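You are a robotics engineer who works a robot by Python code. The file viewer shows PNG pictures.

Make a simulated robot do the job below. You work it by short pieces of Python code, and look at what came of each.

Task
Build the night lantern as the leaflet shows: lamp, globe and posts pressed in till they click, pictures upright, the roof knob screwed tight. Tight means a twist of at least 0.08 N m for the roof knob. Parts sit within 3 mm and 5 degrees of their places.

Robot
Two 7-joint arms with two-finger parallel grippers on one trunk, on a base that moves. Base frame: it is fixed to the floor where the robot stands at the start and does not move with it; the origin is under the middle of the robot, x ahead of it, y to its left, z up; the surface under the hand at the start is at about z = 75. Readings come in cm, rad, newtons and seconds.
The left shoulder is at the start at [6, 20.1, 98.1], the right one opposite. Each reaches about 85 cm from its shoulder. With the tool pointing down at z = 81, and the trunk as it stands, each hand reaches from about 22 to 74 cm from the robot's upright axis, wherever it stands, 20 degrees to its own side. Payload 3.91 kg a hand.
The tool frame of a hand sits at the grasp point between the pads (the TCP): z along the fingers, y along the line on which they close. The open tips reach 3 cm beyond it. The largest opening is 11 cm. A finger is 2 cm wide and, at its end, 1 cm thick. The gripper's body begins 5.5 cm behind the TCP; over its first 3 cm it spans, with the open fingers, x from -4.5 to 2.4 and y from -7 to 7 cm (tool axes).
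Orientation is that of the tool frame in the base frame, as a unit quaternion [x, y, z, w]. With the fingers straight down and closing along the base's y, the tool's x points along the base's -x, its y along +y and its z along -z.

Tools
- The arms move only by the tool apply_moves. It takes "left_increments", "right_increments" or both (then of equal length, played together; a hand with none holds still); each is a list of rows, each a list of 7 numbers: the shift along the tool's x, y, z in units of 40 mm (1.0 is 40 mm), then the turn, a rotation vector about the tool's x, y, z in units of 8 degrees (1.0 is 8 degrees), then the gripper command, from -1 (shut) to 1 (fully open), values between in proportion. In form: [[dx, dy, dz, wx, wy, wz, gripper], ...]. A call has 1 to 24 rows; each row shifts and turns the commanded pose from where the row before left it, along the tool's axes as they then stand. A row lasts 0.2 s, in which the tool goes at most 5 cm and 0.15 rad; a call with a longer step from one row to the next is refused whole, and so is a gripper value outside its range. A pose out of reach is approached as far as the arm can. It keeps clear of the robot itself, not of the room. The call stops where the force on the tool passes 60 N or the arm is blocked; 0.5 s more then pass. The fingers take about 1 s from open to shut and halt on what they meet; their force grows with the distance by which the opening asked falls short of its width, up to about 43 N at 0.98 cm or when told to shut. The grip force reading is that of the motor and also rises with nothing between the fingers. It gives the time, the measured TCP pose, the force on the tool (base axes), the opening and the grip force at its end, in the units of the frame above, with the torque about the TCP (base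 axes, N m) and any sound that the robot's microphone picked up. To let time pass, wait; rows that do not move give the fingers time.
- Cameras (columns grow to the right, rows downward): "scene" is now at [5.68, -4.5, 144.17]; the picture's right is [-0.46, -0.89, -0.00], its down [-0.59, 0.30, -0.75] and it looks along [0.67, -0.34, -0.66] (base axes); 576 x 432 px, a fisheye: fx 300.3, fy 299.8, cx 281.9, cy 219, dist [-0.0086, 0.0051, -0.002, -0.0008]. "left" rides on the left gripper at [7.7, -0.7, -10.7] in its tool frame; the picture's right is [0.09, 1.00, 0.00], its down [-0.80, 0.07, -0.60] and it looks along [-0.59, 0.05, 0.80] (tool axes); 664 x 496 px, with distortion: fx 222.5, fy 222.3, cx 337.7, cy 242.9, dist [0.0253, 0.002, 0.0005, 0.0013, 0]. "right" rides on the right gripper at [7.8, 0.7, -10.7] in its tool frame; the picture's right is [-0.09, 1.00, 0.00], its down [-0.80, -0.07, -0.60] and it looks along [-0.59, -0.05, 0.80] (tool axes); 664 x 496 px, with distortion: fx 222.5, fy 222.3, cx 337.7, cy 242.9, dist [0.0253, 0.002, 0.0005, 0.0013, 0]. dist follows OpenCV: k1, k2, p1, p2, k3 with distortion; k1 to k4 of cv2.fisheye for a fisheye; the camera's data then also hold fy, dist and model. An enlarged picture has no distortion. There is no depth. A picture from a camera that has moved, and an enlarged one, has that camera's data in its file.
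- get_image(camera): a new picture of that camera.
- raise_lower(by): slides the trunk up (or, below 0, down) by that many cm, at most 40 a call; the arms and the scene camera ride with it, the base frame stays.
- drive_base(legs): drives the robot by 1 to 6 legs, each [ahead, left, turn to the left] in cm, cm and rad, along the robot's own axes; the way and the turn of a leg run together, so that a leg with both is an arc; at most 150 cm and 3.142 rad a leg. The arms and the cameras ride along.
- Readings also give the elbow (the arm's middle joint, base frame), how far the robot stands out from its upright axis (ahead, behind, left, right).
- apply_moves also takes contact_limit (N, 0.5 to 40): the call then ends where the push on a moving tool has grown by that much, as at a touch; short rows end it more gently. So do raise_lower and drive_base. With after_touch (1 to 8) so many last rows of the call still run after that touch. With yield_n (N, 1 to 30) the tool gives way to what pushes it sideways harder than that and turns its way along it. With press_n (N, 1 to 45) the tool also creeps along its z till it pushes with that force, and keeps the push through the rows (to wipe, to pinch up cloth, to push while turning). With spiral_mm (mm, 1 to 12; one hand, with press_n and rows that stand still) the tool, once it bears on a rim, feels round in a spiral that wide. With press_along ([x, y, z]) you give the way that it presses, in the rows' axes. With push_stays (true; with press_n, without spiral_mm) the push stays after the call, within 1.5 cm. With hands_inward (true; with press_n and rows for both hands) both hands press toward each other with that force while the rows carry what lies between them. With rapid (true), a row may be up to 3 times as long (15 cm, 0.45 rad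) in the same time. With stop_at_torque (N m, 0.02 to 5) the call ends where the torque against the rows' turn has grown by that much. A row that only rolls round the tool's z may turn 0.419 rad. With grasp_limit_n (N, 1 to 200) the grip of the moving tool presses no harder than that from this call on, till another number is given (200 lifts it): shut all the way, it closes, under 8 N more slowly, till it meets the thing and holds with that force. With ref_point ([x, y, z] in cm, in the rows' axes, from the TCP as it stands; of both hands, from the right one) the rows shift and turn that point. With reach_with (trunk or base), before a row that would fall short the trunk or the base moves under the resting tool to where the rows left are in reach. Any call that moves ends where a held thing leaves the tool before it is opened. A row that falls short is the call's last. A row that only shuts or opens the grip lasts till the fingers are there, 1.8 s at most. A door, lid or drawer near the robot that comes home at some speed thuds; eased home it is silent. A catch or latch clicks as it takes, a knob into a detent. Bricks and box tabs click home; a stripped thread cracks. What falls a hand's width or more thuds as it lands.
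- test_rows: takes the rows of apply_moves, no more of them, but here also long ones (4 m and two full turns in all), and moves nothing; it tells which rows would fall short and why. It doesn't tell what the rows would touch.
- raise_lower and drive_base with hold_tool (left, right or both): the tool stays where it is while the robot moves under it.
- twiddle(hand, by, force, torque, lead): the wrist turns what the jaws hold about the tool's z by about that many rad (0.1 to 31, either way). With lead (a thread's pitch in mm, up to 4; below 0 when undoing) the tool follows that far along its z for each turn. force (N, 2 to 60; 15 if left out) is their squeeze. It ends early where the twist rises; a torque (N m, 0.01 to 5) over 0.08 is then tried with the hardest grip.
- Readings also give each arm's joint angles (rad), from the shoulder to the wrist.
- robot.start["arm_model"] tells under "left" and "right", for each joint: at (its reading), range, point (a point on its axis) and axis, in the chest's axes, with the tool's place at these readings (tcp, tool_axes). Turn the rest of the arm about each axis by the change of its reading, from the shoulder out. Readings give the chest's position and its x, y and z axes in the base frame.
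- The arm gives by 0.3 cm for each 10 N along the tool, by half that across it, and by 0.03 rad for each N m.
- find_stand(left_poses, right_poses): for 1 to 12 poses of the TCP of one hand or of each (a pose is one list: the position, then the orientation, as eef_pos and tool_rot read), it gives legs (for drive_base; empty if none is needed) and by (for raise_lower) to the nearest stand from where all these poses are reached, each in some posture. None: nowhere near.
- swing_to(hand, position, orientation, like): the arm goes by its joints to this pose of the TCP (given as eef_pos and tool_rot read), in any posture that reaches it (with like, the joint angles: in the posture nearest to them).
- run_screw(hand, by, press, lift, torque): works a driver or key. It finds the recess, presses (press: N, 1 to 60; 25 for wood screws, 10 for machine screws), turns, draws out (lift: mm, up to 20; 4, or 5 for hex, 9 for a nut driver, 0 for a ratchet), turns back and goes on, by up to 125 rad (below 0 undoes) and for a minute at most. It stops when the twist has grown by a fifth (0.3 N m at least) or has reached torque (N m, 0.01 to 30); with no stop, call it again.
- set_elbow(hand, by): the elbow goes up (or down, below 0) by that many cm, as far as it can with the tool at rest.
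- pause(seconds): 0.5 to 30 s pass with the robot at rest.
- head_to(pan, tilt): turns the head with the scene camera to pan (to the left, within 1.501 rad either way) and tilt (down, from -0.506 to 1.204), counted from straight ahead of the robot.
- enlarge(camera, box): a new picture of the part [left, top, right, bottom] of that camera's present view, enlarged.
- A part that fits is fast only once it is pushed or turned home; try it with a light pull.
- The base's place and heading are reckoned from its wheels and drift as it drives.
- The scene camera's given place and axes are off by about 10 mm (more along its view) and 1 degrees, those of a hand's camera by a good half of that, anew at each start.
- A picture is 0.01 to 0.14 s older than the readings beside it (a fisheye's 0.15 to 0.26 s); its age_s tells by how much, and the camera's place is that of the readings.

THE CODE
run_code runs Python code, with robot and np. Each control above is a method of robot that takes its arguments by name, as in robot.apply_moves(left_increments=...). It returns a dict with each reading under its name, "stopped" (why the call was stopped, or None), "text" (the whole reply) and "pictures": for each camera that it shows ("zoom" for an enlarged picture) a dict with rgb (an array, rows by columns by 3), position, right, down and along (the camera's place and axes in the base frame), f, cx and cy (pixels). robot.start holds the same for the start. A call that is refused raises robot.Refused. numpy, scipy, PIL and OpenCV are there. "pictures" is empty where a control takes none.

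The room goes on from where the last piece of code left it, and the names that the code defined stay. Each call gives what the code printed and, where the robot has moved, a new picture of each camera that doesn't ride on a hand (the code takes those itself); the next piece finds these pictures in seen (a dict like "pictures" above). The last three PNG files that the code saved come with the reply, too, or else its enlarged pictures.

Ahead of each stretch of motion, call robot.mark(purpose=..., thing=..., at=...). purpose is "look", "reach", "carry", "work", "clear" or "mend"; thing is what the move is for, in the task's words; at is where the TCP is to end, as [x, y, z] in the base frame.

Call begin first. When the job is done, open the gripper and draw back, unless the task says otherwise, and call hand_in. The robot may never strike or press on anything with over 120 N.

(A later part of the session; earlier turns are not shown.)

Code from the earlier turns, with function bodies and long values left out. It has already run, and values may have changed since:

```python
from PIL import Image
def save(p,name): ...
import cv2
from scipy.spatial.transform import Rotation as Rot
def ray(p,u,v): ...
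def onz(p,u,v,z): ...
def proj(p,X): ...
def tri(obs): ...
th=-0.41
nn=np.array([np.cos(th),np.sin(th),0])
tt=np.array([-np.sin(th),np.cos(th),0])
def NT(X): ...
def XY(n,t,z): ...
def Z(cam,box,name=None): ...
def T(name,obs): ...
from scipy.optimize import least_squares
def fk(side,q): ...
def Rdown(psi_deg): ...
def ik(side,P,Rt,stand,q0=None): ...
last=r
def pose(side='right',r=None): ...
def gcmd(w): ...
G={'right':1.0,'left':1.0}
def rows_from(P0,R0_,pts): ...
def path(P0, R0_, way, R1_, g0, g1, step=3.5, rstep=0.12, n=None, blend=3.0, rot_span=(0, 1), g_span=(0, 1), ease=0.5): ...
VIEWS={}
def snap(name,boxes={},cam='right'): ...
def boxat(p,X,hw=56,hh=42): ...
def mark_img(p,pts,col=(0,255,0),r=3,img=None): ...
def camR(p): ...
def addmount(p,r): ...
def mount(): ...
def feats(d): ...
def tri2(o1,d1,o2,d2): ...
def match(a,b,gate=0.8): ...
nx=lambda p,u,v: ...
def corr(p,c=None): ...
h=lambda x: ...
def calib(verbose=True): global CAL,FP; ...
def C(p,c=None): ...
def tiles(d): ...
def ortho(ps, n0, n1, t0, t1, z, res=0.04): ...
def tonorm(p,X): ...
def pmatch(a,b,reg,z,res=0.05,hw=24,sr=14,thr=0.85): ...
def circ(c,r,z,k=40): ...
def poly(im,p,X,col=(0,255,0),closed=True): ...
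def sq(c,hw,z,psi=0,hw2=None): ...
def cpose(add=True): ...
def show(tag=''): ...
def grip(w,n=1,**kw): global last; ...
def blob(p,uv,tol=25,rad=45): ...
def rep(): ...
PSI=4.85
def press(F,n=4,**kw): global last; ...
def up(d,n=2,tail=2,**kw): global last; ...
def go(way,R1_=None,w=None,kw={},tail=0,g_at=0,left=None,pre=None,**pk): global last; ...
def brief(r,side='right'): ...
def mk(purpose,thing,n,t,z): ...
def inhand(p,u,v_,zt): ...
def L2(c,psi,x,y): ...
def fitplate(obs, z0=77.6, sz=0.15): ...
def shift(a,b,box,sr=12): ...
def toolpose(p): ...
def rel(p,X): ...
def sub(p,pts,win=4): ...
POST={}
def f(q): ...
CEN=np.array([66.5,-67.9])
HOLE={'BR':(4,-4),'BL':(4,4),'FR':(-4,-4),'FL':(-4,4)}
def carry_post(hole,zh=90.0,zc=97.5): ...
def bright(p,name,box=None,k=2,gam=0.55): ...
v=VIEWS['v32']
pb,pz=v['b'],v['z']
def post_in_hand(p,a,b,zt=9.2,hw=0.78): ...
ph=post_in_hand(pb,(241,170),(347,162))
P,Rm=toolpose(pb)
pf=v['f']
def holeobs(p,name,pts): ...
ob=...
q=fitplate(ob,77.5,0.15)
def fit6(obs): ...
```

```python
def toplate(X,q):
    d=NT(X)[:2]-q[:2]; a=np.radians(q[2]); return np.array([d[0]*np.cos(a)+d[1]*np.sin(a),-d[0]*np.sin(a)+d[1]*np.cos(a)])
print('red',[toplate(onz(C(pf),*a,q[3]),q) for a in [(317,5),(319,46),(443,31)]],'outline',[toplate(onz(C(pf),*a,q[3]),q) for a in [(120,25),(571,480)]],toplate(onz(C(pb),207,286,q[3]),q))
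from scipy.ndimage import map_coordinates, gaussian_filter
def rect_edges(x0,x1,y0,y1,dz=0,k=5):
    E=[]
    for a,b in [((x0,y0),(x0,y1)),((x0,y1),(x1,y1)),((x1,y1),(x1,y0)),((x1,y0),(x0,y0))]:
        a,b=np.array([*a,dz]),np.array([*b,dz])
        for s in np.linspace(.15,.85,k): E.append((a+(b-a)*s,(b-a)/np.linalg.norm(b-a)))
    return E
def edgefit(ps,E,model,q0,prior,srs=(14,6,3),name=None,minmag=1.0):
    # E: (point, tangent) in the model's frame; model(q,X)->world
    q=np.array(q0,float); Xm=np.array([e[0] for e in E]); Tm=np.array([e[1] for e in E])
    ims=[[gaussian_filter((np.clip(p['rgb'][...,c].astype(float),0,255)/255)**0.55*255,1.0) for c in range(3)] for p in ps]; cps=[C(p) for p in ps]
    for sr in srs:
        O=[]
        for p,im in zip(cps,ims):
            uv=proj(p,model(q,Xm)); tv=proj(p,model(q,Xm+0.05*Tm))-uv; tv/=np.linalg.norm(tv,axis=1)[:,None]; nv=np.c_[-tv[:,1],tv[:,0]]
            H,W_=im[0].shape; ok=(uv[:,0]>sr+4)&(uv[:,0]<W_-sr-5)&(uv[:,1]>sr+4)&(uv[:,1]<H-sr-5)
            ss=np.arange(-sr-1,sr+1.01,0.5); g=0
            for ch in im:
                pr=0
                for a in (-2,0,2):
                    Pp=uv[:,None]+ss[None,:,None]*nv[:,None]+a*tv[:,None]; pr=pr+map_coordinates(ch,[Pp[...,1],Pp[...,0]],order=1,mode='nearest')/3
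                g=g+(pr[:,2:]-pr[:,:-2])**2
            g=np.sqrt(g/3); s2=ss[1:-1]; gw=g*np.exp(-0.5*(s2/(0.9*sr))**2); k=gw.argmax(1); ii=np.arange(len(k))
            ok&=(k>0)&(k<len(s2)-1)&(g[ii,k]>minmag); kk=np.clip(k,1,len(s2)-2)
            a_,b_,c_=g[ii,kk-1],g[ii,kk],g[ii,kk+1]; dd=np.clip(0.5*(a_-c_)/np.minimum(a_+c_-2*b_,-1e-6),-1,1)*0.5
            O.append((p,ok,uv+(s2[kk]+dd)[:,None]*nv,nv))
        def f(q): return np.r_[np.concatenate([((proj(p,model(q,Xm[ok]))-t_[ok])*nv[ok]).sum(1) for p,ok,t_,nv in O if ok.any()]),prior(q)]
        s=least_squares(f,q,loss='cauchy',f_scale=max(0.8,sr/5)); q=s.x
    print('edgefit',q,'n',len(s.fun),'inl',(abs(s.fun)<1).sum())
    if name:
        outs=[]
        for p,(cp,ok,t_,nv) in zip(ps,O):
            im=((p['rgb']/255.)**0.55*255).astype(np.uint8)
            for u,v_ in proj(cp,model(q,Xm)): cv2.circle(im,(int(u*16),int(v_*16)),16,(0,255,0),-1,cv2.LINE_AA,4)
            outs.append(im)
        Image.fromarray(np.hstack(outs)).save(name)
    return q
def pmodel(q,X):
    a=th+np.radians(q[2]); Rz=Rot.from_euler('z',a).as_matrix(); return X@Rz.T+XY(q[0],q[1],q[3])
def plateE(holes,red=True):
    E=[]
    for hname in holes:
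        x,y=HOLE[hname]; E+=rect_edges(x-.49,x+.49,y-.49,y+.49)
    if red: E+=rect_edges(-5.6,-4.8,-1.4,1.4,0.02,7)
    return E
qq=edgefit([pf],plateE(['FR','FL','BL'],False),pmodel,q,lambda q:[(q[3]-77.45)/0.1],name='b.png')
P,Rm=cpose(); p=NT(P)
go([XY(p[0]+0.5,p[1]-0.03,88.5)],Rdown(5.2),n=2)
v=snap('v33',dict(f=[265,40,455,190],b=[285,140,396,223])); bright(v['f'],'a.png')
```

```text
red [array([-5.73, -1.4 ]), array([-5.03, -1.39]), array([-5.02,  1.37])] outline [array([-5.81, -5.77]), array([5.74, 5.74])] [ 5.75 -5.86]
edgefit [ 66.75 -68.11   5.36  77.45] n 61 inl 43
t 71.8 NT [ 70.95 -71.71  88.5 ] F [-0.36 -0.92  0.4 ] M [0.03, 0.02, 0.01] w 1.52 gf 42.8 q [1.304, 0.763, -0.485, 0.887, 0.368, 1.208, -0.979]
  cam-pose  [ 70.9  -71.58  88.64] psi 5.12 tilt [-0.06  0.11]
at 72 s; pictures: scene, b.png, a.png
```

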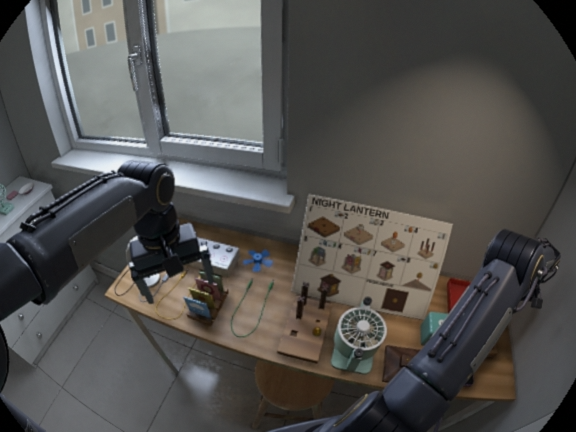

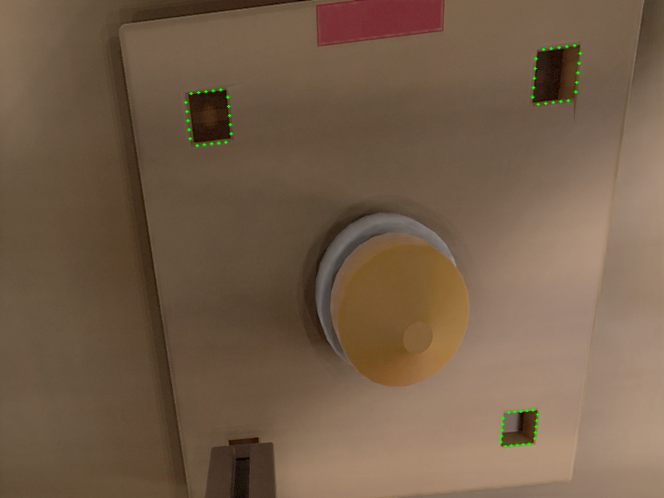

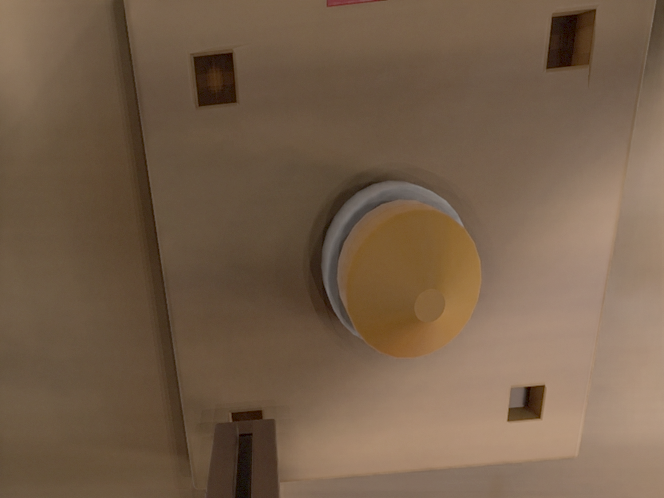

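```python
def plateE(holes,red=True,outline=True):
    E=[]
    for hname in holes:
        x,y=HOLE[hname]; E+=rect_edges(x-.49,x+.49,y-.49,y+.49)
    if red: E+=rect_edges(-5.73,-5.02,-1.39,1.39,0.02,7)[1:]
    return E
QP=qq
def check_post(v,hole,holes,ph,keys=('f',),name='b.png'):
    global QP
    E=plateE(holes); x,y=HOLE[hole]
    q=edgefit([v[k] for k in keys],E,pmodel,QP,lambda q:[(q[3]-77.45)/0.1],name=name); QP=q
    P,Rm=toolpose(v['full']); po=NT(P+Rm@ph); h_=L2(q[:2],q[2],x,y)
    print('post',po,'hole',h_,'offset',h_-po[:2]); return h_-po[:2]
v=VIEWS['v33']; d=check_post(v,'BR',['FR','FL','BL'],ph); bright(v['b'],'a.png',(214,120,380,245),4)
```

```text
edgefit [ 66.57 -68.03   5.3   77.65] n 59 inl 50
post [ 70.93 -71.58  79.44] hole [ 70.92 -71.64] offset [-0.01 -0.06]
at 72 s; pictures: b.png, a.png
```

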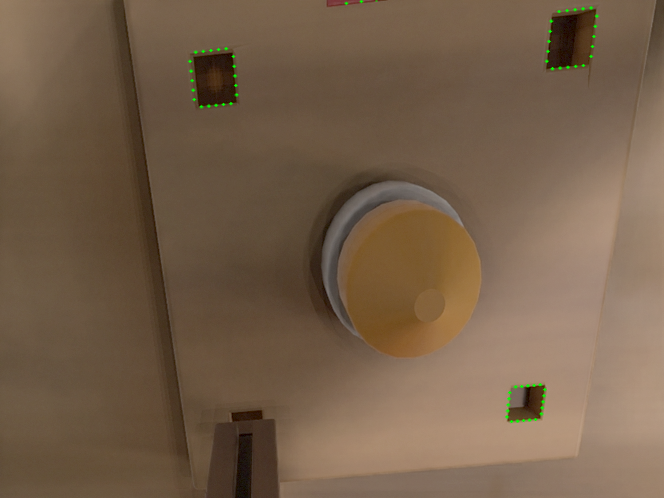

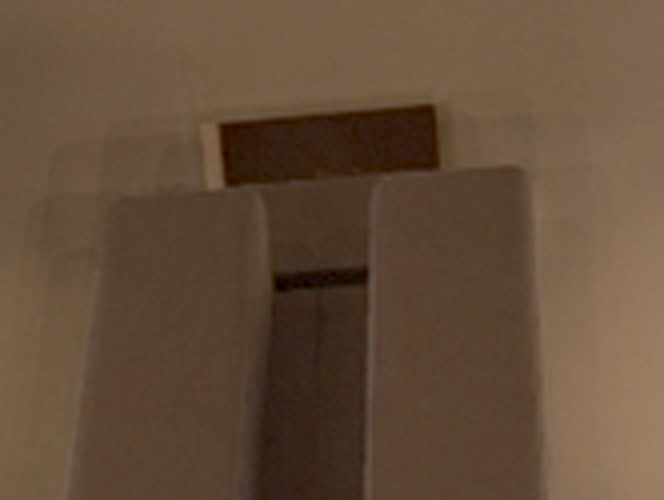

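```python
def shiftdown(d,dz,n=6,lim=5,first=0.4):
    global last
    P,Rm=cpose(); g=G['right']
    pts=[(P+XY(d[0],d[1],-first),Rm,g)]+[(P+XY(d[0],d[1],-first-(dz-first)*(i+1)/n),Rm,g) for i in range(n)]
    last=robot.apply_moves(right_increments=rows_from(P,Rm,pts),contact_limit=lim); brief(last); return show()
P,Rm=shiftdown(d,2.1,n=5)
v=snap('v34',dict(f=[265,40,455,190],b=[285,140,396,223])); bright(v['b'],'a.png')
```

```text
t 73.3 NT [ 70.87 -71.78  87.56] F [-0.24 -0.21  1.  ] M [0.06, -0.01, 0.01] w 1.52 gf 42.7 q [1.309, 0.778, -0.48, 0.887, 0.372, 1.19, -0.983]
    ["stopped in row 5 (right hand): the force on the tool changed by as much as was asked; the commanded pose now lies on the row's line, as far along as the tool got"]
  cam-pose  [ 70.99 -71.74  87.61] psi 4.98 tilt [0.08 0.19]
at 73 s; pictures: scene, a.png
```

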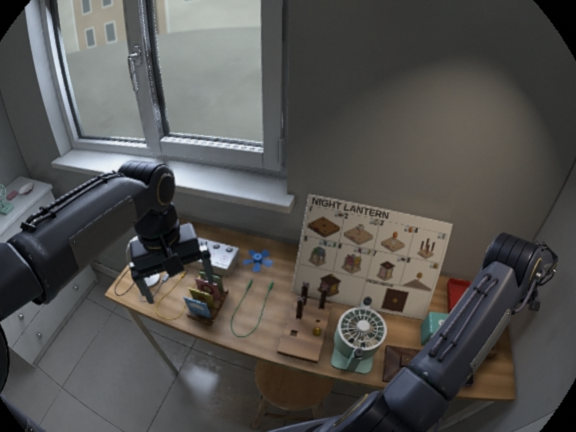

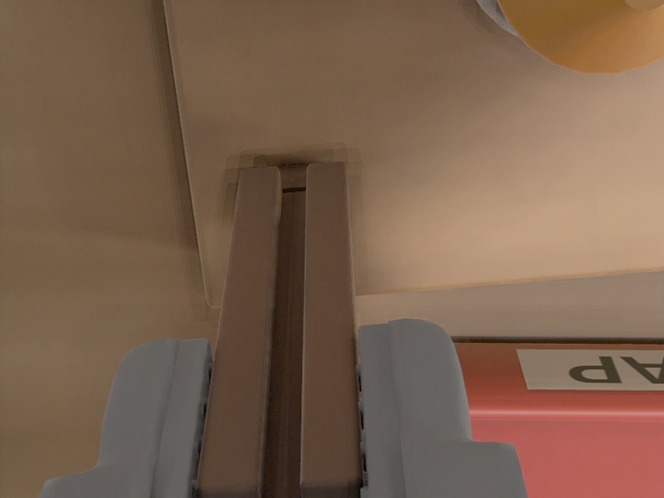

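```python
v=VIEWS['v34']; bright(v['b'],'a.png',(214,120,380,245),4,0.45)
print(shift(VIEWS['v33']['b'],v['b'],(250,175,345,300)))
ph2=post_in_hand(v['b'],(238.5,168.5),(345.5,161.5)); print(ph2)
d=check_post(v,'BR',['FR','FL','BL'],ph2)
```

```text
(array([0.  , 0.24]), np.float32(0.9856897))
post front edge w 1.62 yaw -1.02
[-0.03 -0.05  9.2 ]
edgefit [ 66.67 -68.03   5.27  77.59] n 51 inl 48
post [ 71.03 -71.75  78.41] hole [ 71.02 -71.65] offset [-0.01  0.11]
at 73 s; pictures: a.png, b.png
```

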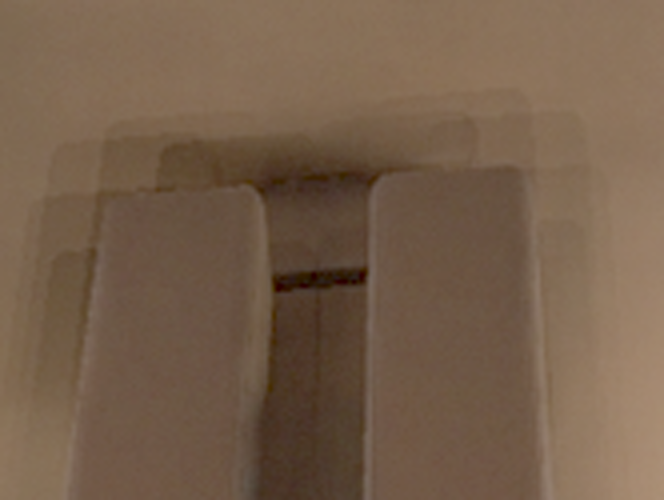

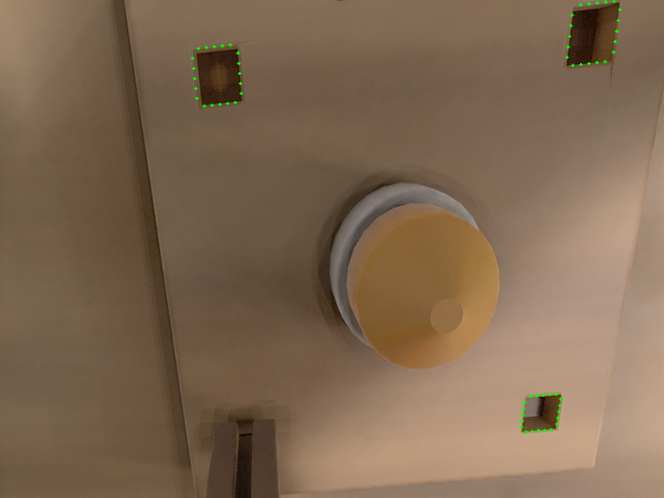

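```python
def slide(d,F=2.5,n=4,tail=2):
    global last
    P,Rm=cpose(); g=G['right']; dl=Rm.T@XY(d[0],d[1],0)/4/n
    last=robot.apply_moves(right_increments=[[float(dl[0]),float(dl[1]),0,0,0,0,g]]*n+[[0,0,0,0,0,0,g]]*tail,press_n=F); brief(last); return show()
mk('work','post',71.0,-71.65,86.7)
slide((0,0.12))
v=snap('v35',dict(f=[265,40,455,190],b=[285,140,396,223])); bright(v['b'],'a.png'); d=check_post(v,'BR',['FR','FL','BL'],ph)
```

```text
t 74.8 NT [ 71.09 -71.53  87.4 ] F [ 2.09 -0.29  1.2 ] M [-0.14, -0.13, -0.02] w 1.52 gf 42.6 q [1.304, 0.773, -0.48, 0.904, 0.372, 1.173, -0.984]
  cam-pose  [ 70.88 -71.62  87.47] psi 5.08 tilt [ 0.32 -0.06]
edgefit [ 66.56 -68.09   5.33  77.63] n 50 inl 49
post [ 70.98 -71.65  78.27] hole [ 70.92 -71.7 ] offset [-0.06 -0.05]
at 75 s; pictures: scene, a.png, b.png
```

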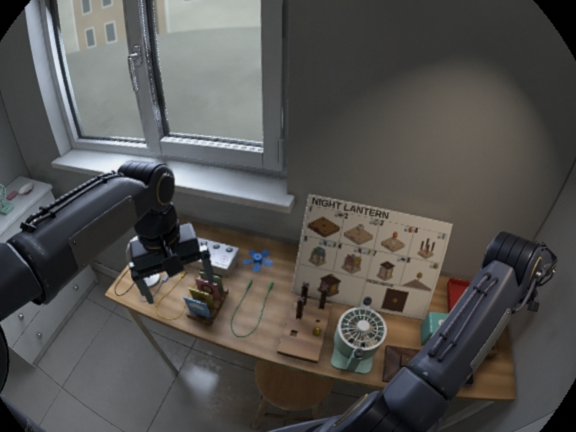

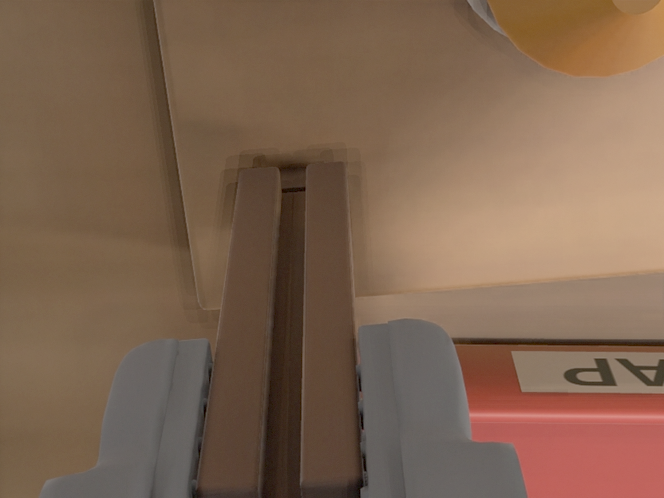

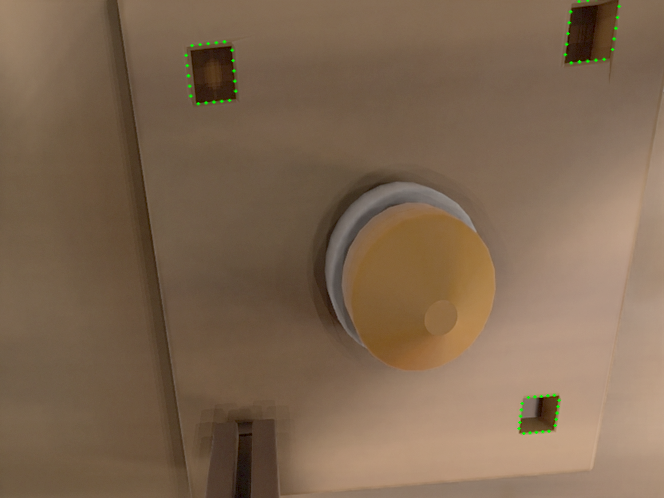

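```python
press(12,5)
v=snap('v36',dict(f=[265,40,455,190],b=[285,140,396,223])); bright(v['b'],'a.png'); d=check_post(v,'BR',['FR','BL'],ph)
```

```text
t 76.0 NT [ 71.1  -71.71  86.52] F [ 2.84 -0.51 10.  ] M [-0.01, 0.02, 0.0] w 1.52 gf 42.8 q [1.309, 0.792, -0.475, 0.895, 0.374, 1.162, -0.983]
    ['heard: snap']
  cam-pose  [ 71.12 -71.57  86.67] psi 5.00 tilt [ 0.22 -0.07]
edgefit [ 66.76 -67.94   4.86  77.58] n 36 inl 35
post [ 71.2  -71.61  77.47] hole [ 71.08 -71.59] offset [-0.12  0.01]
at 76 s; pictures: scene, a.png, b.png
```

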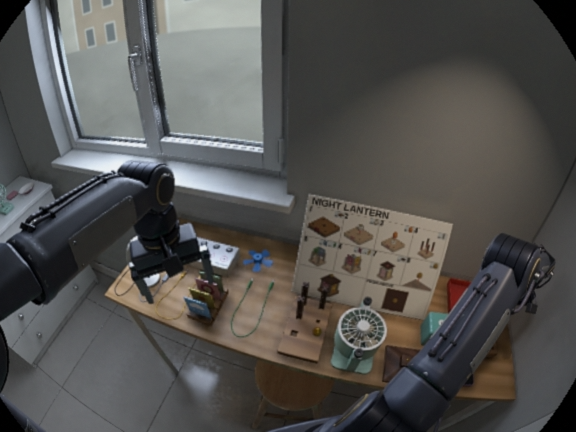

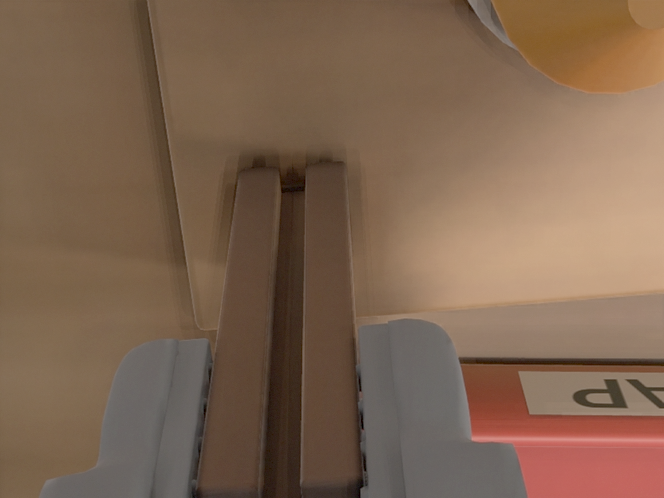

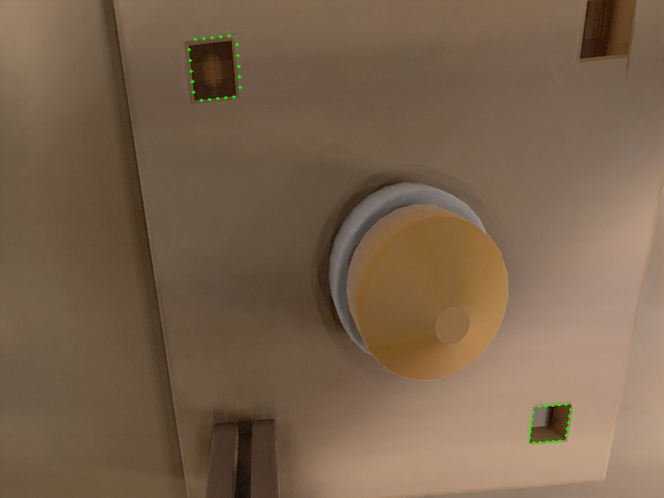

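```python
def pullcheck(d=0.12,box=[265,100,455,230]):
    if last['right_force'][2]>4: up(0.5,n=2,tail=0,contact_limit=3)
    a=Z('right',box); f0=last['right_force'][2]
    up(d+max(f0,0)/22,n=1,tail=2); b=Z('right',box)
    g=lambda p:cv2.GaussianBlur(p['rgb'].astype(np.float32).mean(2),(0,0),1.5)
    fl=cv2.calcOpticalFlowFarneback(g(a),g(b),None,0.5,3,25,3,5,1.2,0); gm=np.hypot(*np.gradient(g(a))); m=gm>1.5
    mv=np.percentile(np.linalg.norm(fl[m],axis=1),85); print('pull',last['right_force'][2],'picture moved px',mv)
    return mv<0.8 and 'pop' not in last['text']
def reach_post(nm):
    P,Rm=cpose(); p=NT(P); n_,t_,z_=POST[nm]; mk('reach','post',n_,t_,z_)
    go([XY(p[0],p[1],93.5),XY(n_,t_,93.5),XY(n_,t_,89.8)],Rdown(2.2),step=4.4,blend=3,rot_span=(0.2,0.85))
ok=pullcheck(); print(ok)
if ok:
    mk('clear','post',71.1,-71.6,86.7); grip(3.2)
    reach_post('FL')
    v=snap('v37',dict(z=[280,140,400,250])); save(v['z'],'a.png'); save(Z('scene',[445,300,515,370]),'b.png')
```

```text
t 77.0 NT [ 71.11 -71.7   86.52] F [ 1.81 -2.16  1.1 ] M [-0.04, 0.0, 0.02] w 1.52 gf 42.8 q [1.306, 0.789, -0.476, 0.901, 0.37, 1.161, -0.979]
    ["stopped in row 2 (right hand): the force on the tool changed by as much as was asked; the commanded pose now lies on the row's line, as far along as the tool got"]
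  cam-pose  [ 70.97 -71.47  86.56] psi 5.05 tilt [ 0.05 -0.16]
t 77.6 NT [ 71.1  -71.69  86.53] F [ 2.67 -3.64 -0.7 ] M [-0.06, 0.0, -0.06] w 1.52 gf 42.6 q [1.306, 0.787, -0.476, 0.904, 0.372, 1.159, -0.981]
  cam-pose  [ 70.96 -71.47  86.57] psi 5.07 tilt [ 0.12 -0.15]
pull -0.7 picture moved px 0.27424082
True
t 78.5 NT [ 70.94 -71.56  86.7 ] F [-0.69  0.57 -0.1 ] M [-0.02, 0.03, -0.01] w 3.24 gf 0.0 q [1.311, 0.791, -0.473, 0.894, 0.372, 1.175, -0.983]
  cam-pose  [ 70.94 -71.52  86.68] psi 5.01 tilt [-0.12  0.28]
t 83.2 NT [ 60.99 -12.15  89.88] F [-0.62  0.17  0.1 ] M [-0.02, 0.04, -0.01] w 3.24 gf 0.1 q [-0.11, 0.527, -0.386, 1.824, -0.225, 0.757, 0.684]
  cam-pose  [ 61.24 -12.19  89.87] psi 2.61 tilt [ 0.01 -0.19]
at 83 s; pictures: scene, a.png, b.png
```

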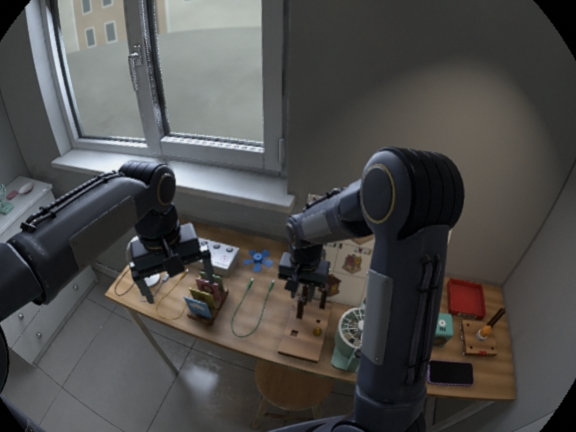

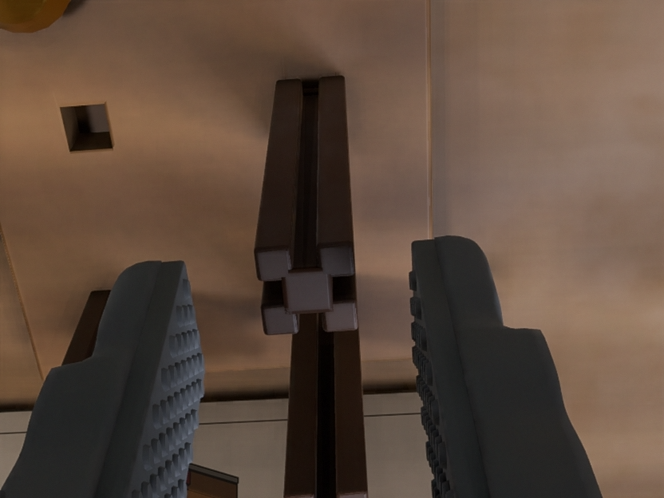

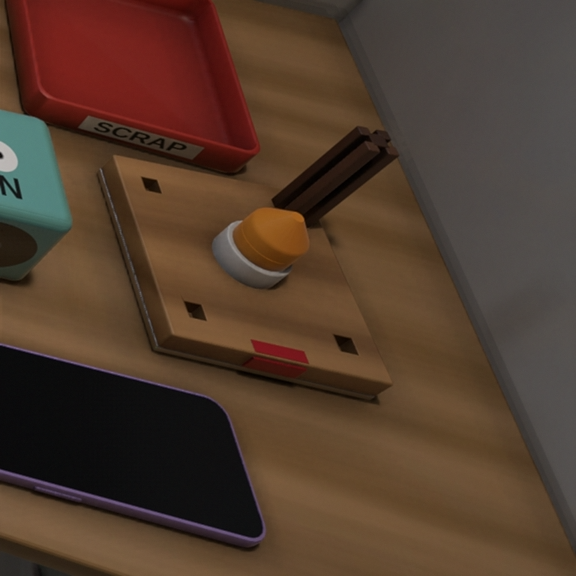

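```python
def fitpost(p,top,bot,g0):
    obs=[(*a,x,y,1) for a,(x,y) in zip(top,[(-1,-1),(-1,1),(1,1),(1,-1)])]+[(*a,x,y,0) for a,(x,y) in zip(bot,[(-1,-1),(-1,1)])]
    def f(q):
        return np.r_[np.concatenate([proj(C(p),XY(*L2(q[:2],q[2],x*0.785,y*0.785),q[3] if t_ else q[3]-9.15))[0]-[u,v_] for u,v_,x,y,t_ in obs])/1.5,(q[3]-85.72)/0.15]
    s=least_squares(f,[*g0[:2],2.2,85.7]); print('post',s.x,'rms',s.fun.std(),'in tool',rel(p,XY(s.x[0],s.x[1],s.x[3]))); return s.x
def take_post(q):
    go([XY(q[0],q[1],q[3]+0.03)],Rdown(2.2),n=4)
    grip(0)
    return snap('hold',dict(b=[285,140,396,223],z=[280,130,400,270]))
q=fitpost(VIEWS['v37']['z'],[(255,251),(354,244),(358,330),(266,335)],[(276,80),(344,76)],POST['FL'])
v=take_post(q); save(v['z'],'c.png'); ZG=NT(cpose()[0])[2]
if 1.4<last['right_gripper_width']<1.7:
    CEN=np.array([66.75,-67.95]); PSI=5.1
    carry_post('BL',zh=89.0)
    v=snap('v38',dict(f=[215,40,405,190],b=[285,140,396,223])); bright(v['f'],'a.png'); bright(v['b'],'b.png',(214,120,380,245),4)
```

```text
post [ 61.58 -12.19   1.92  85.71] rms 0.3391854197918151 in tool [-0.34 -0.    4.16]
t 84.4 NT [ 61.41 -12.04  85.55] F [ 0.43  0.51 -0.3 ] M [-0.02, 0.0, -0.03] w 3.24 gf 0.0 q [-0.056, 0.632, -0.375, 1.82, -0.206, 0.649, 0.672]
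  cam-pose  [ 61.45 -12.04  85.53] psi 2.09 tilt [-0.02 -0.25]
t 85.2 NT [ 61.43 -12.06  85.54] F [0.3  0.57 0.  ] M [0.02, 0.02, -0.02] w 1.55 gf 43.1 q [-0.054, 0.632, -0.375, 1.819, -0.206, 0.651, 0.67]
  cam-pose  [ 61.46 -12.06  85.53] psi 2.09 tilt [-0.08 -0.26]
t 89.9 NT [ 70.09 -63.95  89.04] F [-0.55  0.52 -0.2 ] M [0.0, -0.01, 0.03] w 1.54 gf 43.0 q [1.052, 0.618, -0.613, 1.22, 0.372, 1.054, -0.934]
  cam-pose  [ 70.21 -63.94  89.04] psi 4.82 tilt [0.1  0.07]
at 90 s; pictures: scene, c.png, a.png, b.png
```

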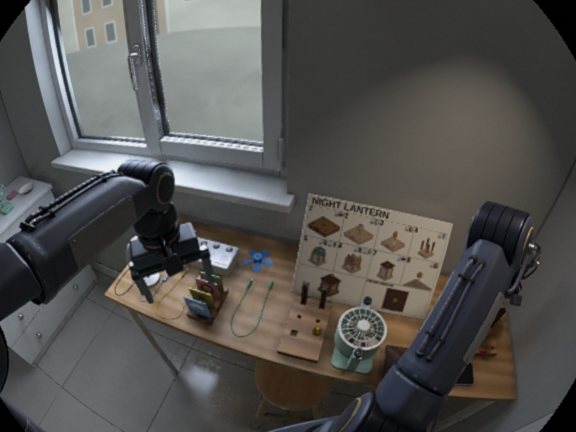

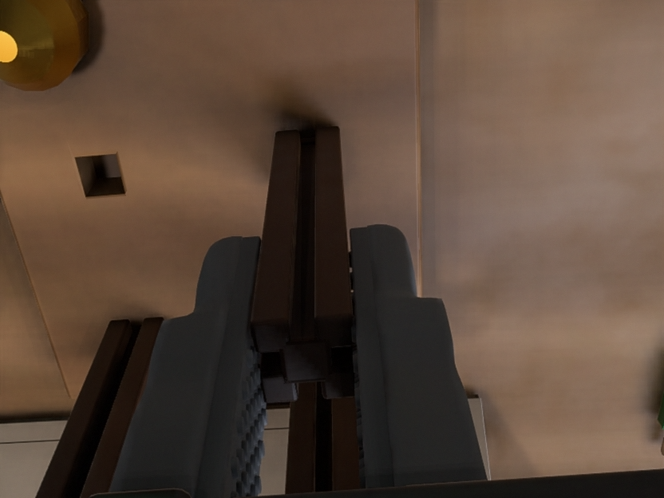

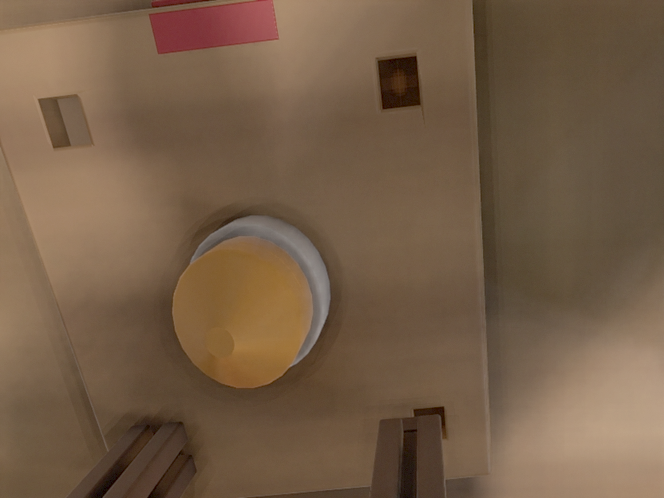

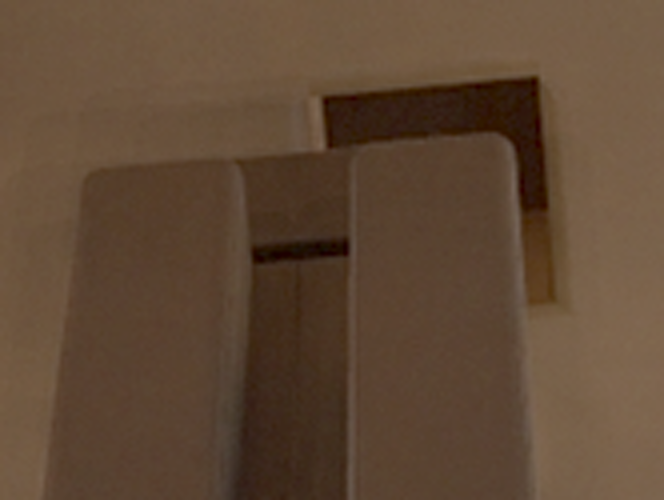

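```python
v=VIEWS['v38']
c4=lambda x,y:(214+(x-1.5)/4,120+(y-1.5)/4)
ph=post_in_hand(v['b'],c4(84,170),c4(514,130),zt=9.05,hw=0.8); print(ph)
QP=np.array([66.75,-67.9,5.1,77.5])
d=check_post(v,'BL',['FR','FL'],ph)
print('hole edge',[NT(onz(C(v['b']),*c4(*a),QP[3])) for a in [(307,98),(541,77),(556,302)]])
```

```text
post front edge w 1.61 yaw 0.53
[ 0.12 -0.07  9.05]
edgefit [ 66.74 -67.94   5.23  77.49] n 62 inl 32
post [ 70.11 -64.02  79.99] hole [ 70.36 -63.6 ] offset [0.24 0.42]
hole edge [array([ 69.92, -64.09,  77.49]), array([ 69.84, -63.12,  77.49]), array([ 70.78, -63.04,  77.49])]
at 90 s; pictures: b.png
```

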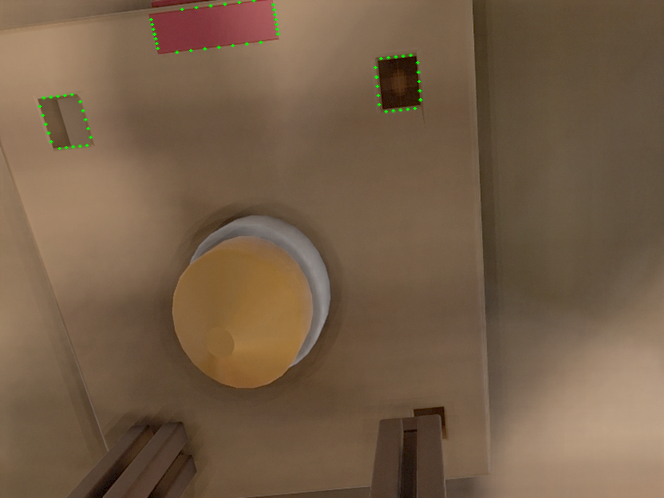

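```python
P,Rm=cpose(); p=NT(P)
go([XY(p[0]+0.30,p[1]+0.45,87.9)],Rdown(5.15),n=2)
v=snap('v39',dict(f=[215,40,405,190],b=[285,140,396,223])); bright(v['b'],'a.png',(214,120,380,245),4)
d=check_post(v,'BL',['FR','FL'],ph)
```

```text
t 90.6 NT [ 70.54 -63.34  87.64] F [-0.32 -1.01 -0.2 ] M [0.03, 0.03, 0.03] w 1.54 gf 42.6 q [1.045, 0.639, -0.602, 1.227, 0.374, 1.026, -0.932]
  cam-pose  [ 70.59 -63.45  87.78] psi 5.22 tilt [ 0.08 -0.  ]
edgefit [ 66.72 -68.08   5.41  77.45] n 43 inl 36
post [ 70.49 -63.53  78.73] hole [ 70.32 -63.72] offset [-0.17 -0.18]
at 91 s; pictures: scene, a.png, b.png
```

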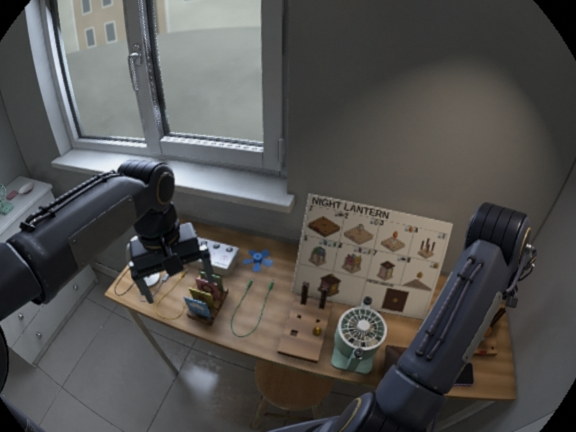

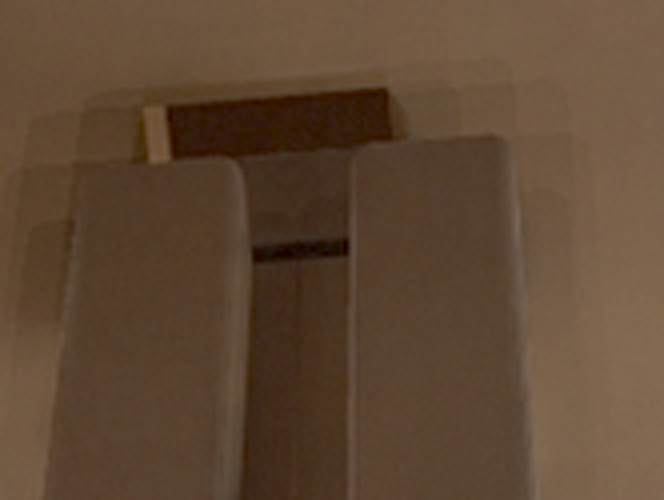

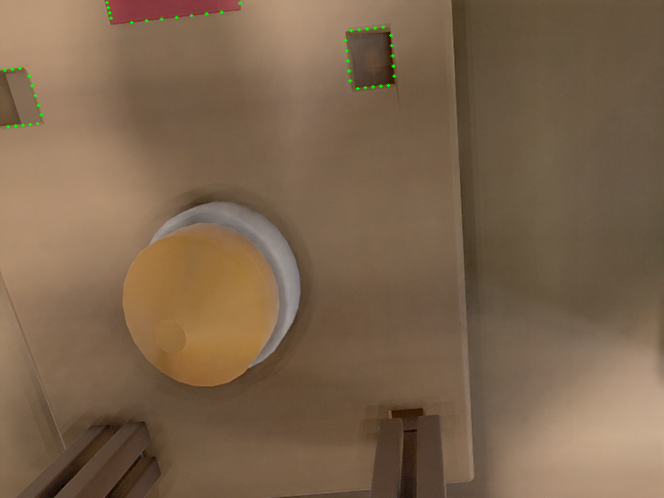

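```python
P,Rm=shiftdown((-0.09,-0.13),1.45,n=4,lim=4,first=0.08)
v=snap('v40',dict(f=[205,30,405,190],b=[285,140,396,223])); bright(v['b'],'a.png',(214,120,380,245),4)
d=check_post(v,'BL',['FR','FL'],ph)
```

```text
t 91.9 NT [ 70.47 -63.48  87.31] F [-0.64 -0.28 -1.2 ] M [0.0, 0.0, 0.0] w 1.54 gf 42.8 q [1.054, 0.644, -0.599, 1.227, 0.377, 1.021, -0.935]
    ["stopped in row 4 (right hand): the force on the tool changed by as much as was asked; the commanded pose now lies on the row's line, as far along as the tool got"]
  cam-pose  [ 70.4  -63.56  87.49] psi 5.24 tilt [0.08 0.07]
edgefit [ 66.63 -67.99   5.39  77.51] n 64 inl 51
post [ 70.3  -63.63  78.44] hole [ 70.24 -63.64] offset [-0.06 -0.  ]
at 92 s; pictures: scene, a.png, b.png
```

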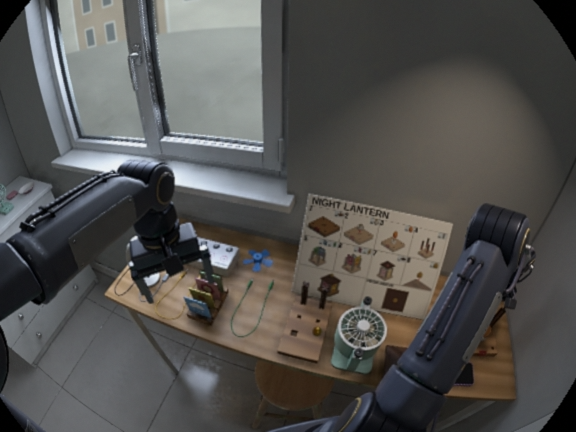

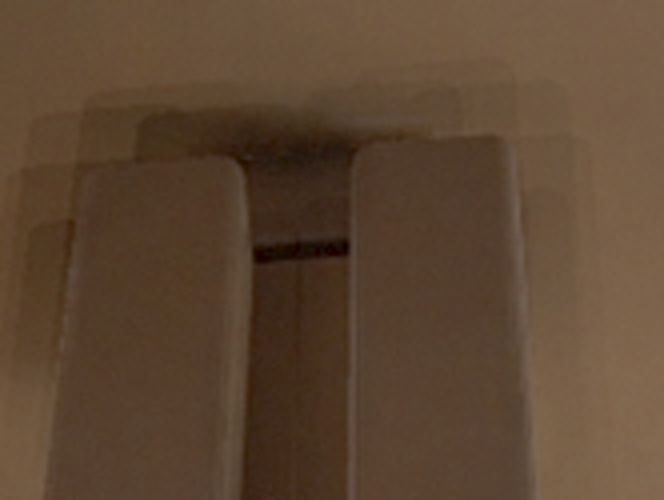

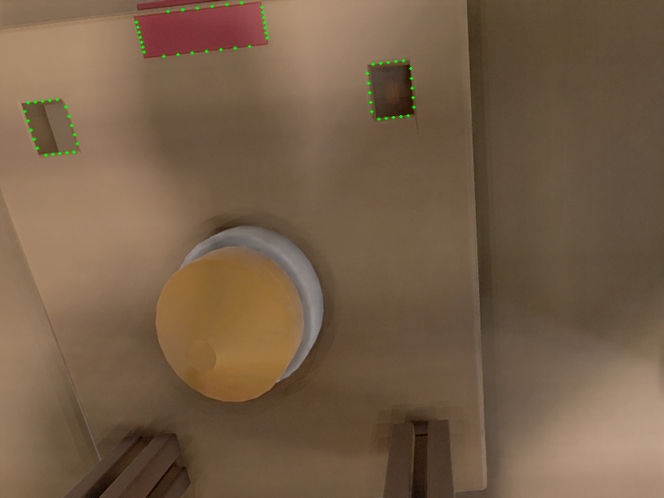

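```python
mk('work','post',70.35,-63.6,86.4)
press(6,4)
if NT(cpose()[0])[2]<87.1 and 'snap' not in last['text']: press(12,4)
v=snap('v41',dict(f=[205,30,405,190],b=[285,140,396,223])); bright(v['b'],'a.png',(214,120,380,245),4)
d=check_post(v,'BL',['FR','FL'],ph)
```

```text
t 93.0 NT [ 70.53 -63.5   86.46] F [-0.84 -0.58  2.2 ] M [-0.03, 0.04, -0.01] w 1.54 gf 43.3 q [1.059, 0.66, -0.592, 1.229, 0.384, 1.002, -0.939]
  cam-pose  [ 70.51 -63.4   86.49] psi 5.26 tilt [ 0.07 -0.01]
t 94.0 NT [ 70.53 -63.56  86.21] F [-0.3  -0.57 11.3 ] M [0.1, 0.1, -0.05] w 1.54 gf 43.0 q [1.063, 0.667, -0.59, 1.22, 0.384, 1.007, -0.937]
    ['heard: snap']
  cam-pose  [ 70.42 -63.5   86.45] psi 5.21 tilt [-0.1   0.07]
edgefit [ 66.58 -67.94   5.52  77.5 ] n 57 inl 44
post [ 70.29 -63.57  77.4 ] hole [ 70.18 -63.58] offset [-0.12 -0.  ]
at 94 s; pictures: scene, a.png, b.png
```

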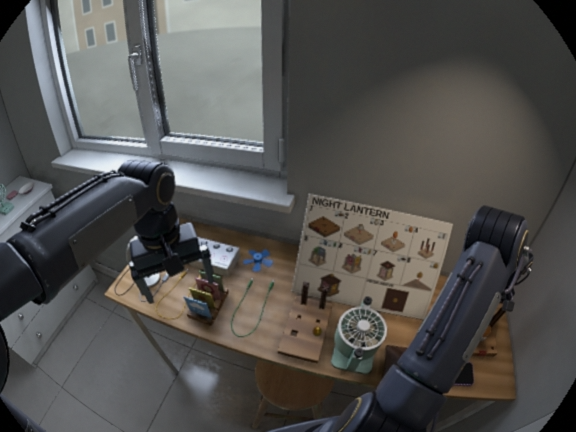

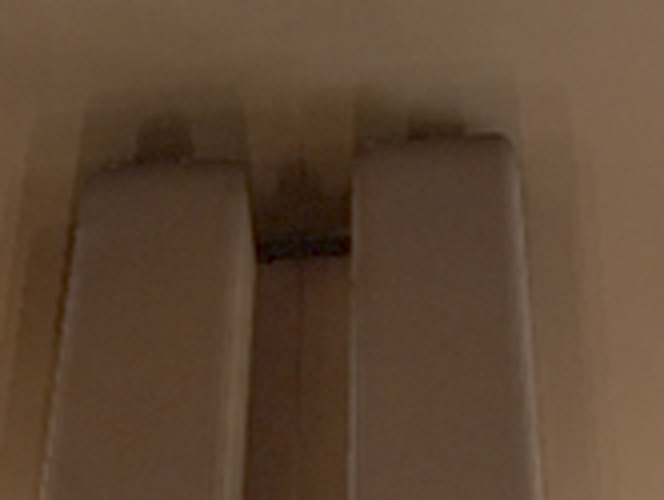

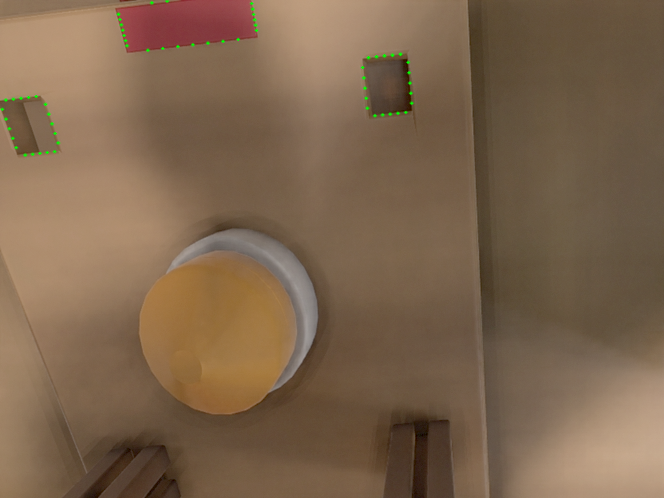

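```python
ok=pullcheck(0.15,box=[215,100,405,230]); print(ok)
if ok:
    mk('clear','post',70.45,-63.5,86.5); grip(3.2)
    POST['BR']=POST['BR']+np.array([0.15,0,0]); POST['BL']=POST['BL']+np.array([0.15,0,0])
    reach_post('BR')
    v=snap('v42',dict(z=[280,140,400,250])); save(v['z'],'a.png'); save(Z('scene',[445,300,515,370]),'b.png')
```

```text
t 95.0 NT [ 70.54 -63.56  86.21] F [-0.1  -1.79  0.5 ] M [0.0, 0.09, -0.14] w 1.54 gf 42.8 q [1.061, 0.663, -0.59, 1.225, 0.382, 1.004, -0.935]
    ["stopped in row 2 (right hand): the force on the tool changed by as much as was asked; the commanded pose now lies on the row's line, as far along as the tool got"]
  cam-pose  [ 70.43 -63.5   86.44] psi 5.19 tilt [-0.1   0.05]
t 95.9 NT [ 70.6  -63.58  86.48] F [ 0.69  0.41 -4.6 ] M [0.07, -0.08, 0.03] w 1.54 gf 43.4 q [1.066, 0.66, -0.586, 1.225, 0.386, 1.009, -0.942]
  cam-pose  [ 70.42 -63.55  86.43] psi 5.24 tilt [-0.   0.3]
pull -4.6 picture moved px 0.39714438
True
t 97.4 NT [ 70.51 -63.52  86.41] F [-0.26  0.1  -0.4 ] M [0.05, 0.01, 0.03] w 3.24 gf 0.1 q [1.063, 0.663, -0.59, 1.225, 0.382, 1.007, -0.937]
  cam-pose  [ 70.6  -63.47  86.45] psi 5.21 tilt [-0.11  0.05]
t 101.0 NT [ 66.45 -17.29  90.15] F [-0.09 -0.04 -0.5 ] M [0.02, -0.01, 0.0] w 3.24 gf 0.0 q [-0.091, 0.553, -0.607, 1.728, -0.017, 0.791, 0.34]
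  cam-pose  [ 66.56 -17.46  90.03] psi 2.32 tilt [0.2 0.2]
at 101 s; pictures: scene, a.png, b.png
```

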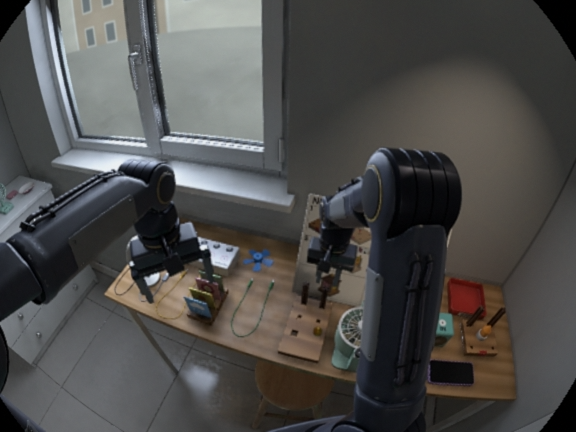

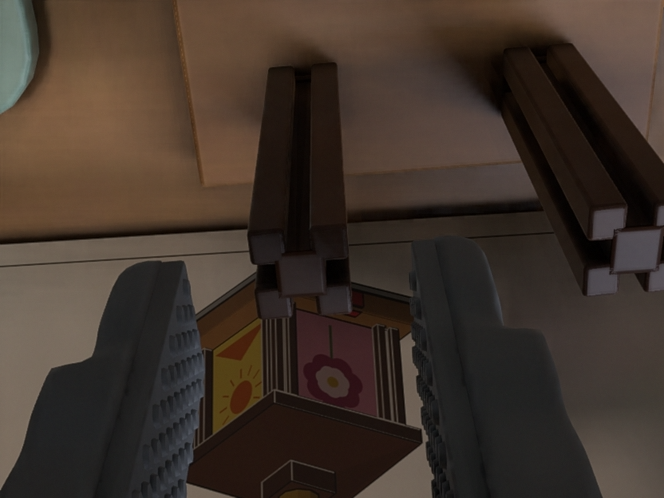

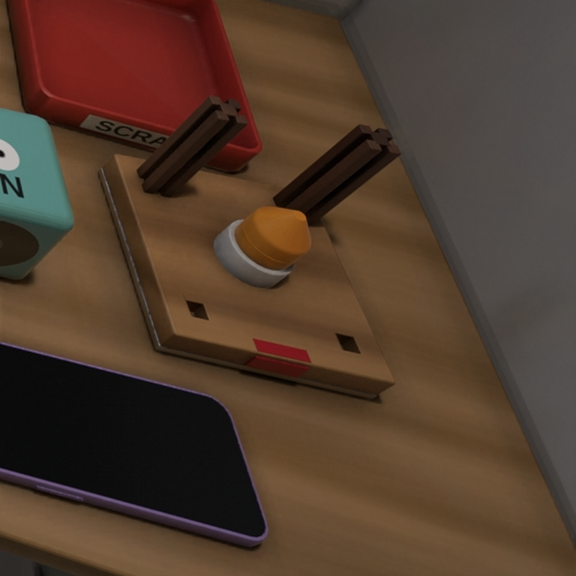

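```python
q=fitpost(VIEWS['v42']['z'],[(248,235),(346,229),(352,314),(259,319)],[(268,68),(336,63)],POST['BR'])
v=take_post(q); ZG=NT(cpose()[0])[2]; print(ZG)
if 1.4<last['right_gripper_width']<1.7:
    CEN=np.array([66.8,-67.95]); PSI=5.3
    carry_post('FR',zh=88.7)
    v=snap('v43',dict(f=[275,120,455,255],b=[285,140,396,223])); bright(v['f'],'a.png'); bright(v['b'],'b.png',(214,120,380,245),4)
```

```text
post [ 66.71 -17.54   1.7   85.7 ] rms 0.42911193844670387 in tool [-0.13 -0.1   4.33]
t 102.1 NT [ 66.63 -17.33  85.79] F [ 0.43 -0.25  0.5 ] M [0.01, -0.03, -0.02] w 3.24 gf 0.1 q [-0.021, 0.646, -0.567, 1.737, 0.021, 0.686, 0.309]
  cam-pose  [ 66.43 -17.28  85.69] psi 2.48 tilt [0.11 0.23]
t 103.1 NT [ 66.65 -17.35  85.81] F [-1.05  0.41  0.5 ] M [0.0, -0.01, 0.03] w 1.54 gf 42.9 q [-0.019, 0.646, -0.567, 1.735, 0.023, 0.688, 0.307]
  cam-pose  [ 66.46 -17.3   85.7 ] psi 2.48 tilt [0.05 0.24]
85.70071270640209
t 107.8 NT [ 63.23 -72.31  88.75] F [-0.59 -0.15 -0.2 ] M [0.03, 0.0, -0.05] w 1.53 gf 43.4 q [1.208, 0.66, -0.752, 1.204, 0.56, 1.103, -1.239]
  cam-pose  [ 63.14 -72.31  88.86] psi 4.96 tilt [-0.09 -0.12]
at 108 s; pictures: scene, a.png, b.png
```

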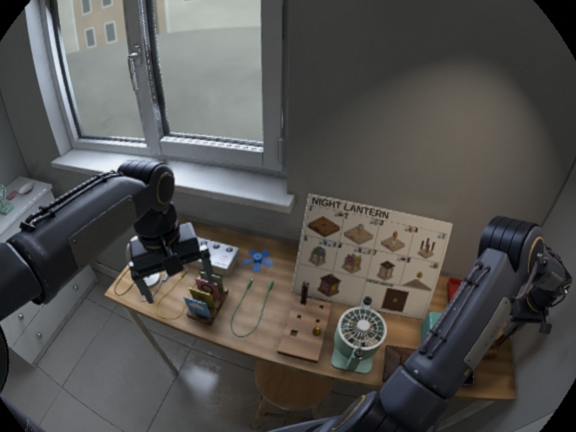

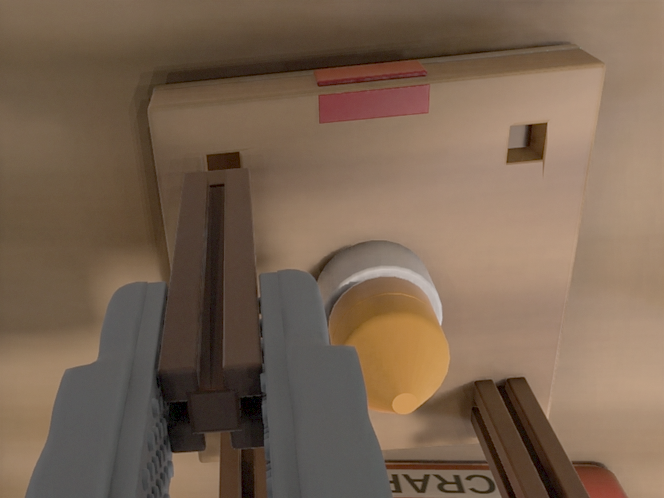

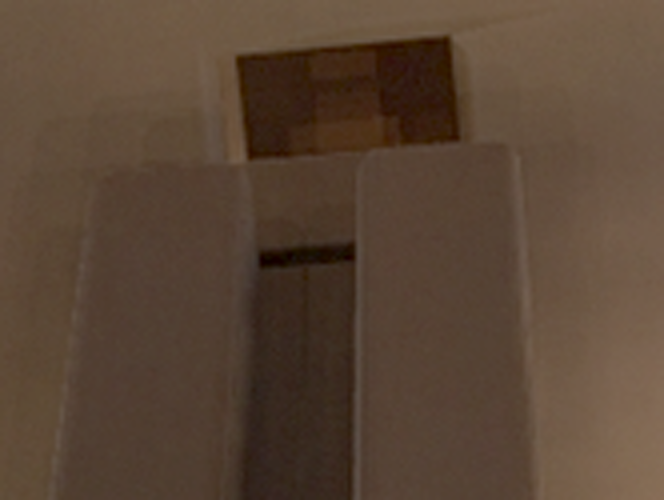

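```python
v=VIEWS['v43']
ph=post_in_hand(v['b'],c4(91,173),c4(521,139),zt=9.15,hw=0.8); print(ph)
QP=np.array([66.75,-67.95,5.3,77.5])
d=check_post(v,'FR',['FL'],ph)
print('hole edge',[NT(onz(C(v['b']),*c4(*a),QP[3])) for a in [(217,58),(450,36)]])
```

```text
post front edge w 1.62 yaw -0.27
[ 0.07 -0.05  9.15]
edgefit [ 66.58 -67.95   5.75  77.65] n 48 inl 46
post [ 63.06 -72.38  79.71] hole [ 63.   -72.34] offset [-0.06  0.05]
hole edge [array([ 62.54, -72.85,  77.65]), array([ 62.45, -71.9 ,  77.65])]
at 108 s; pictures: b.png
```

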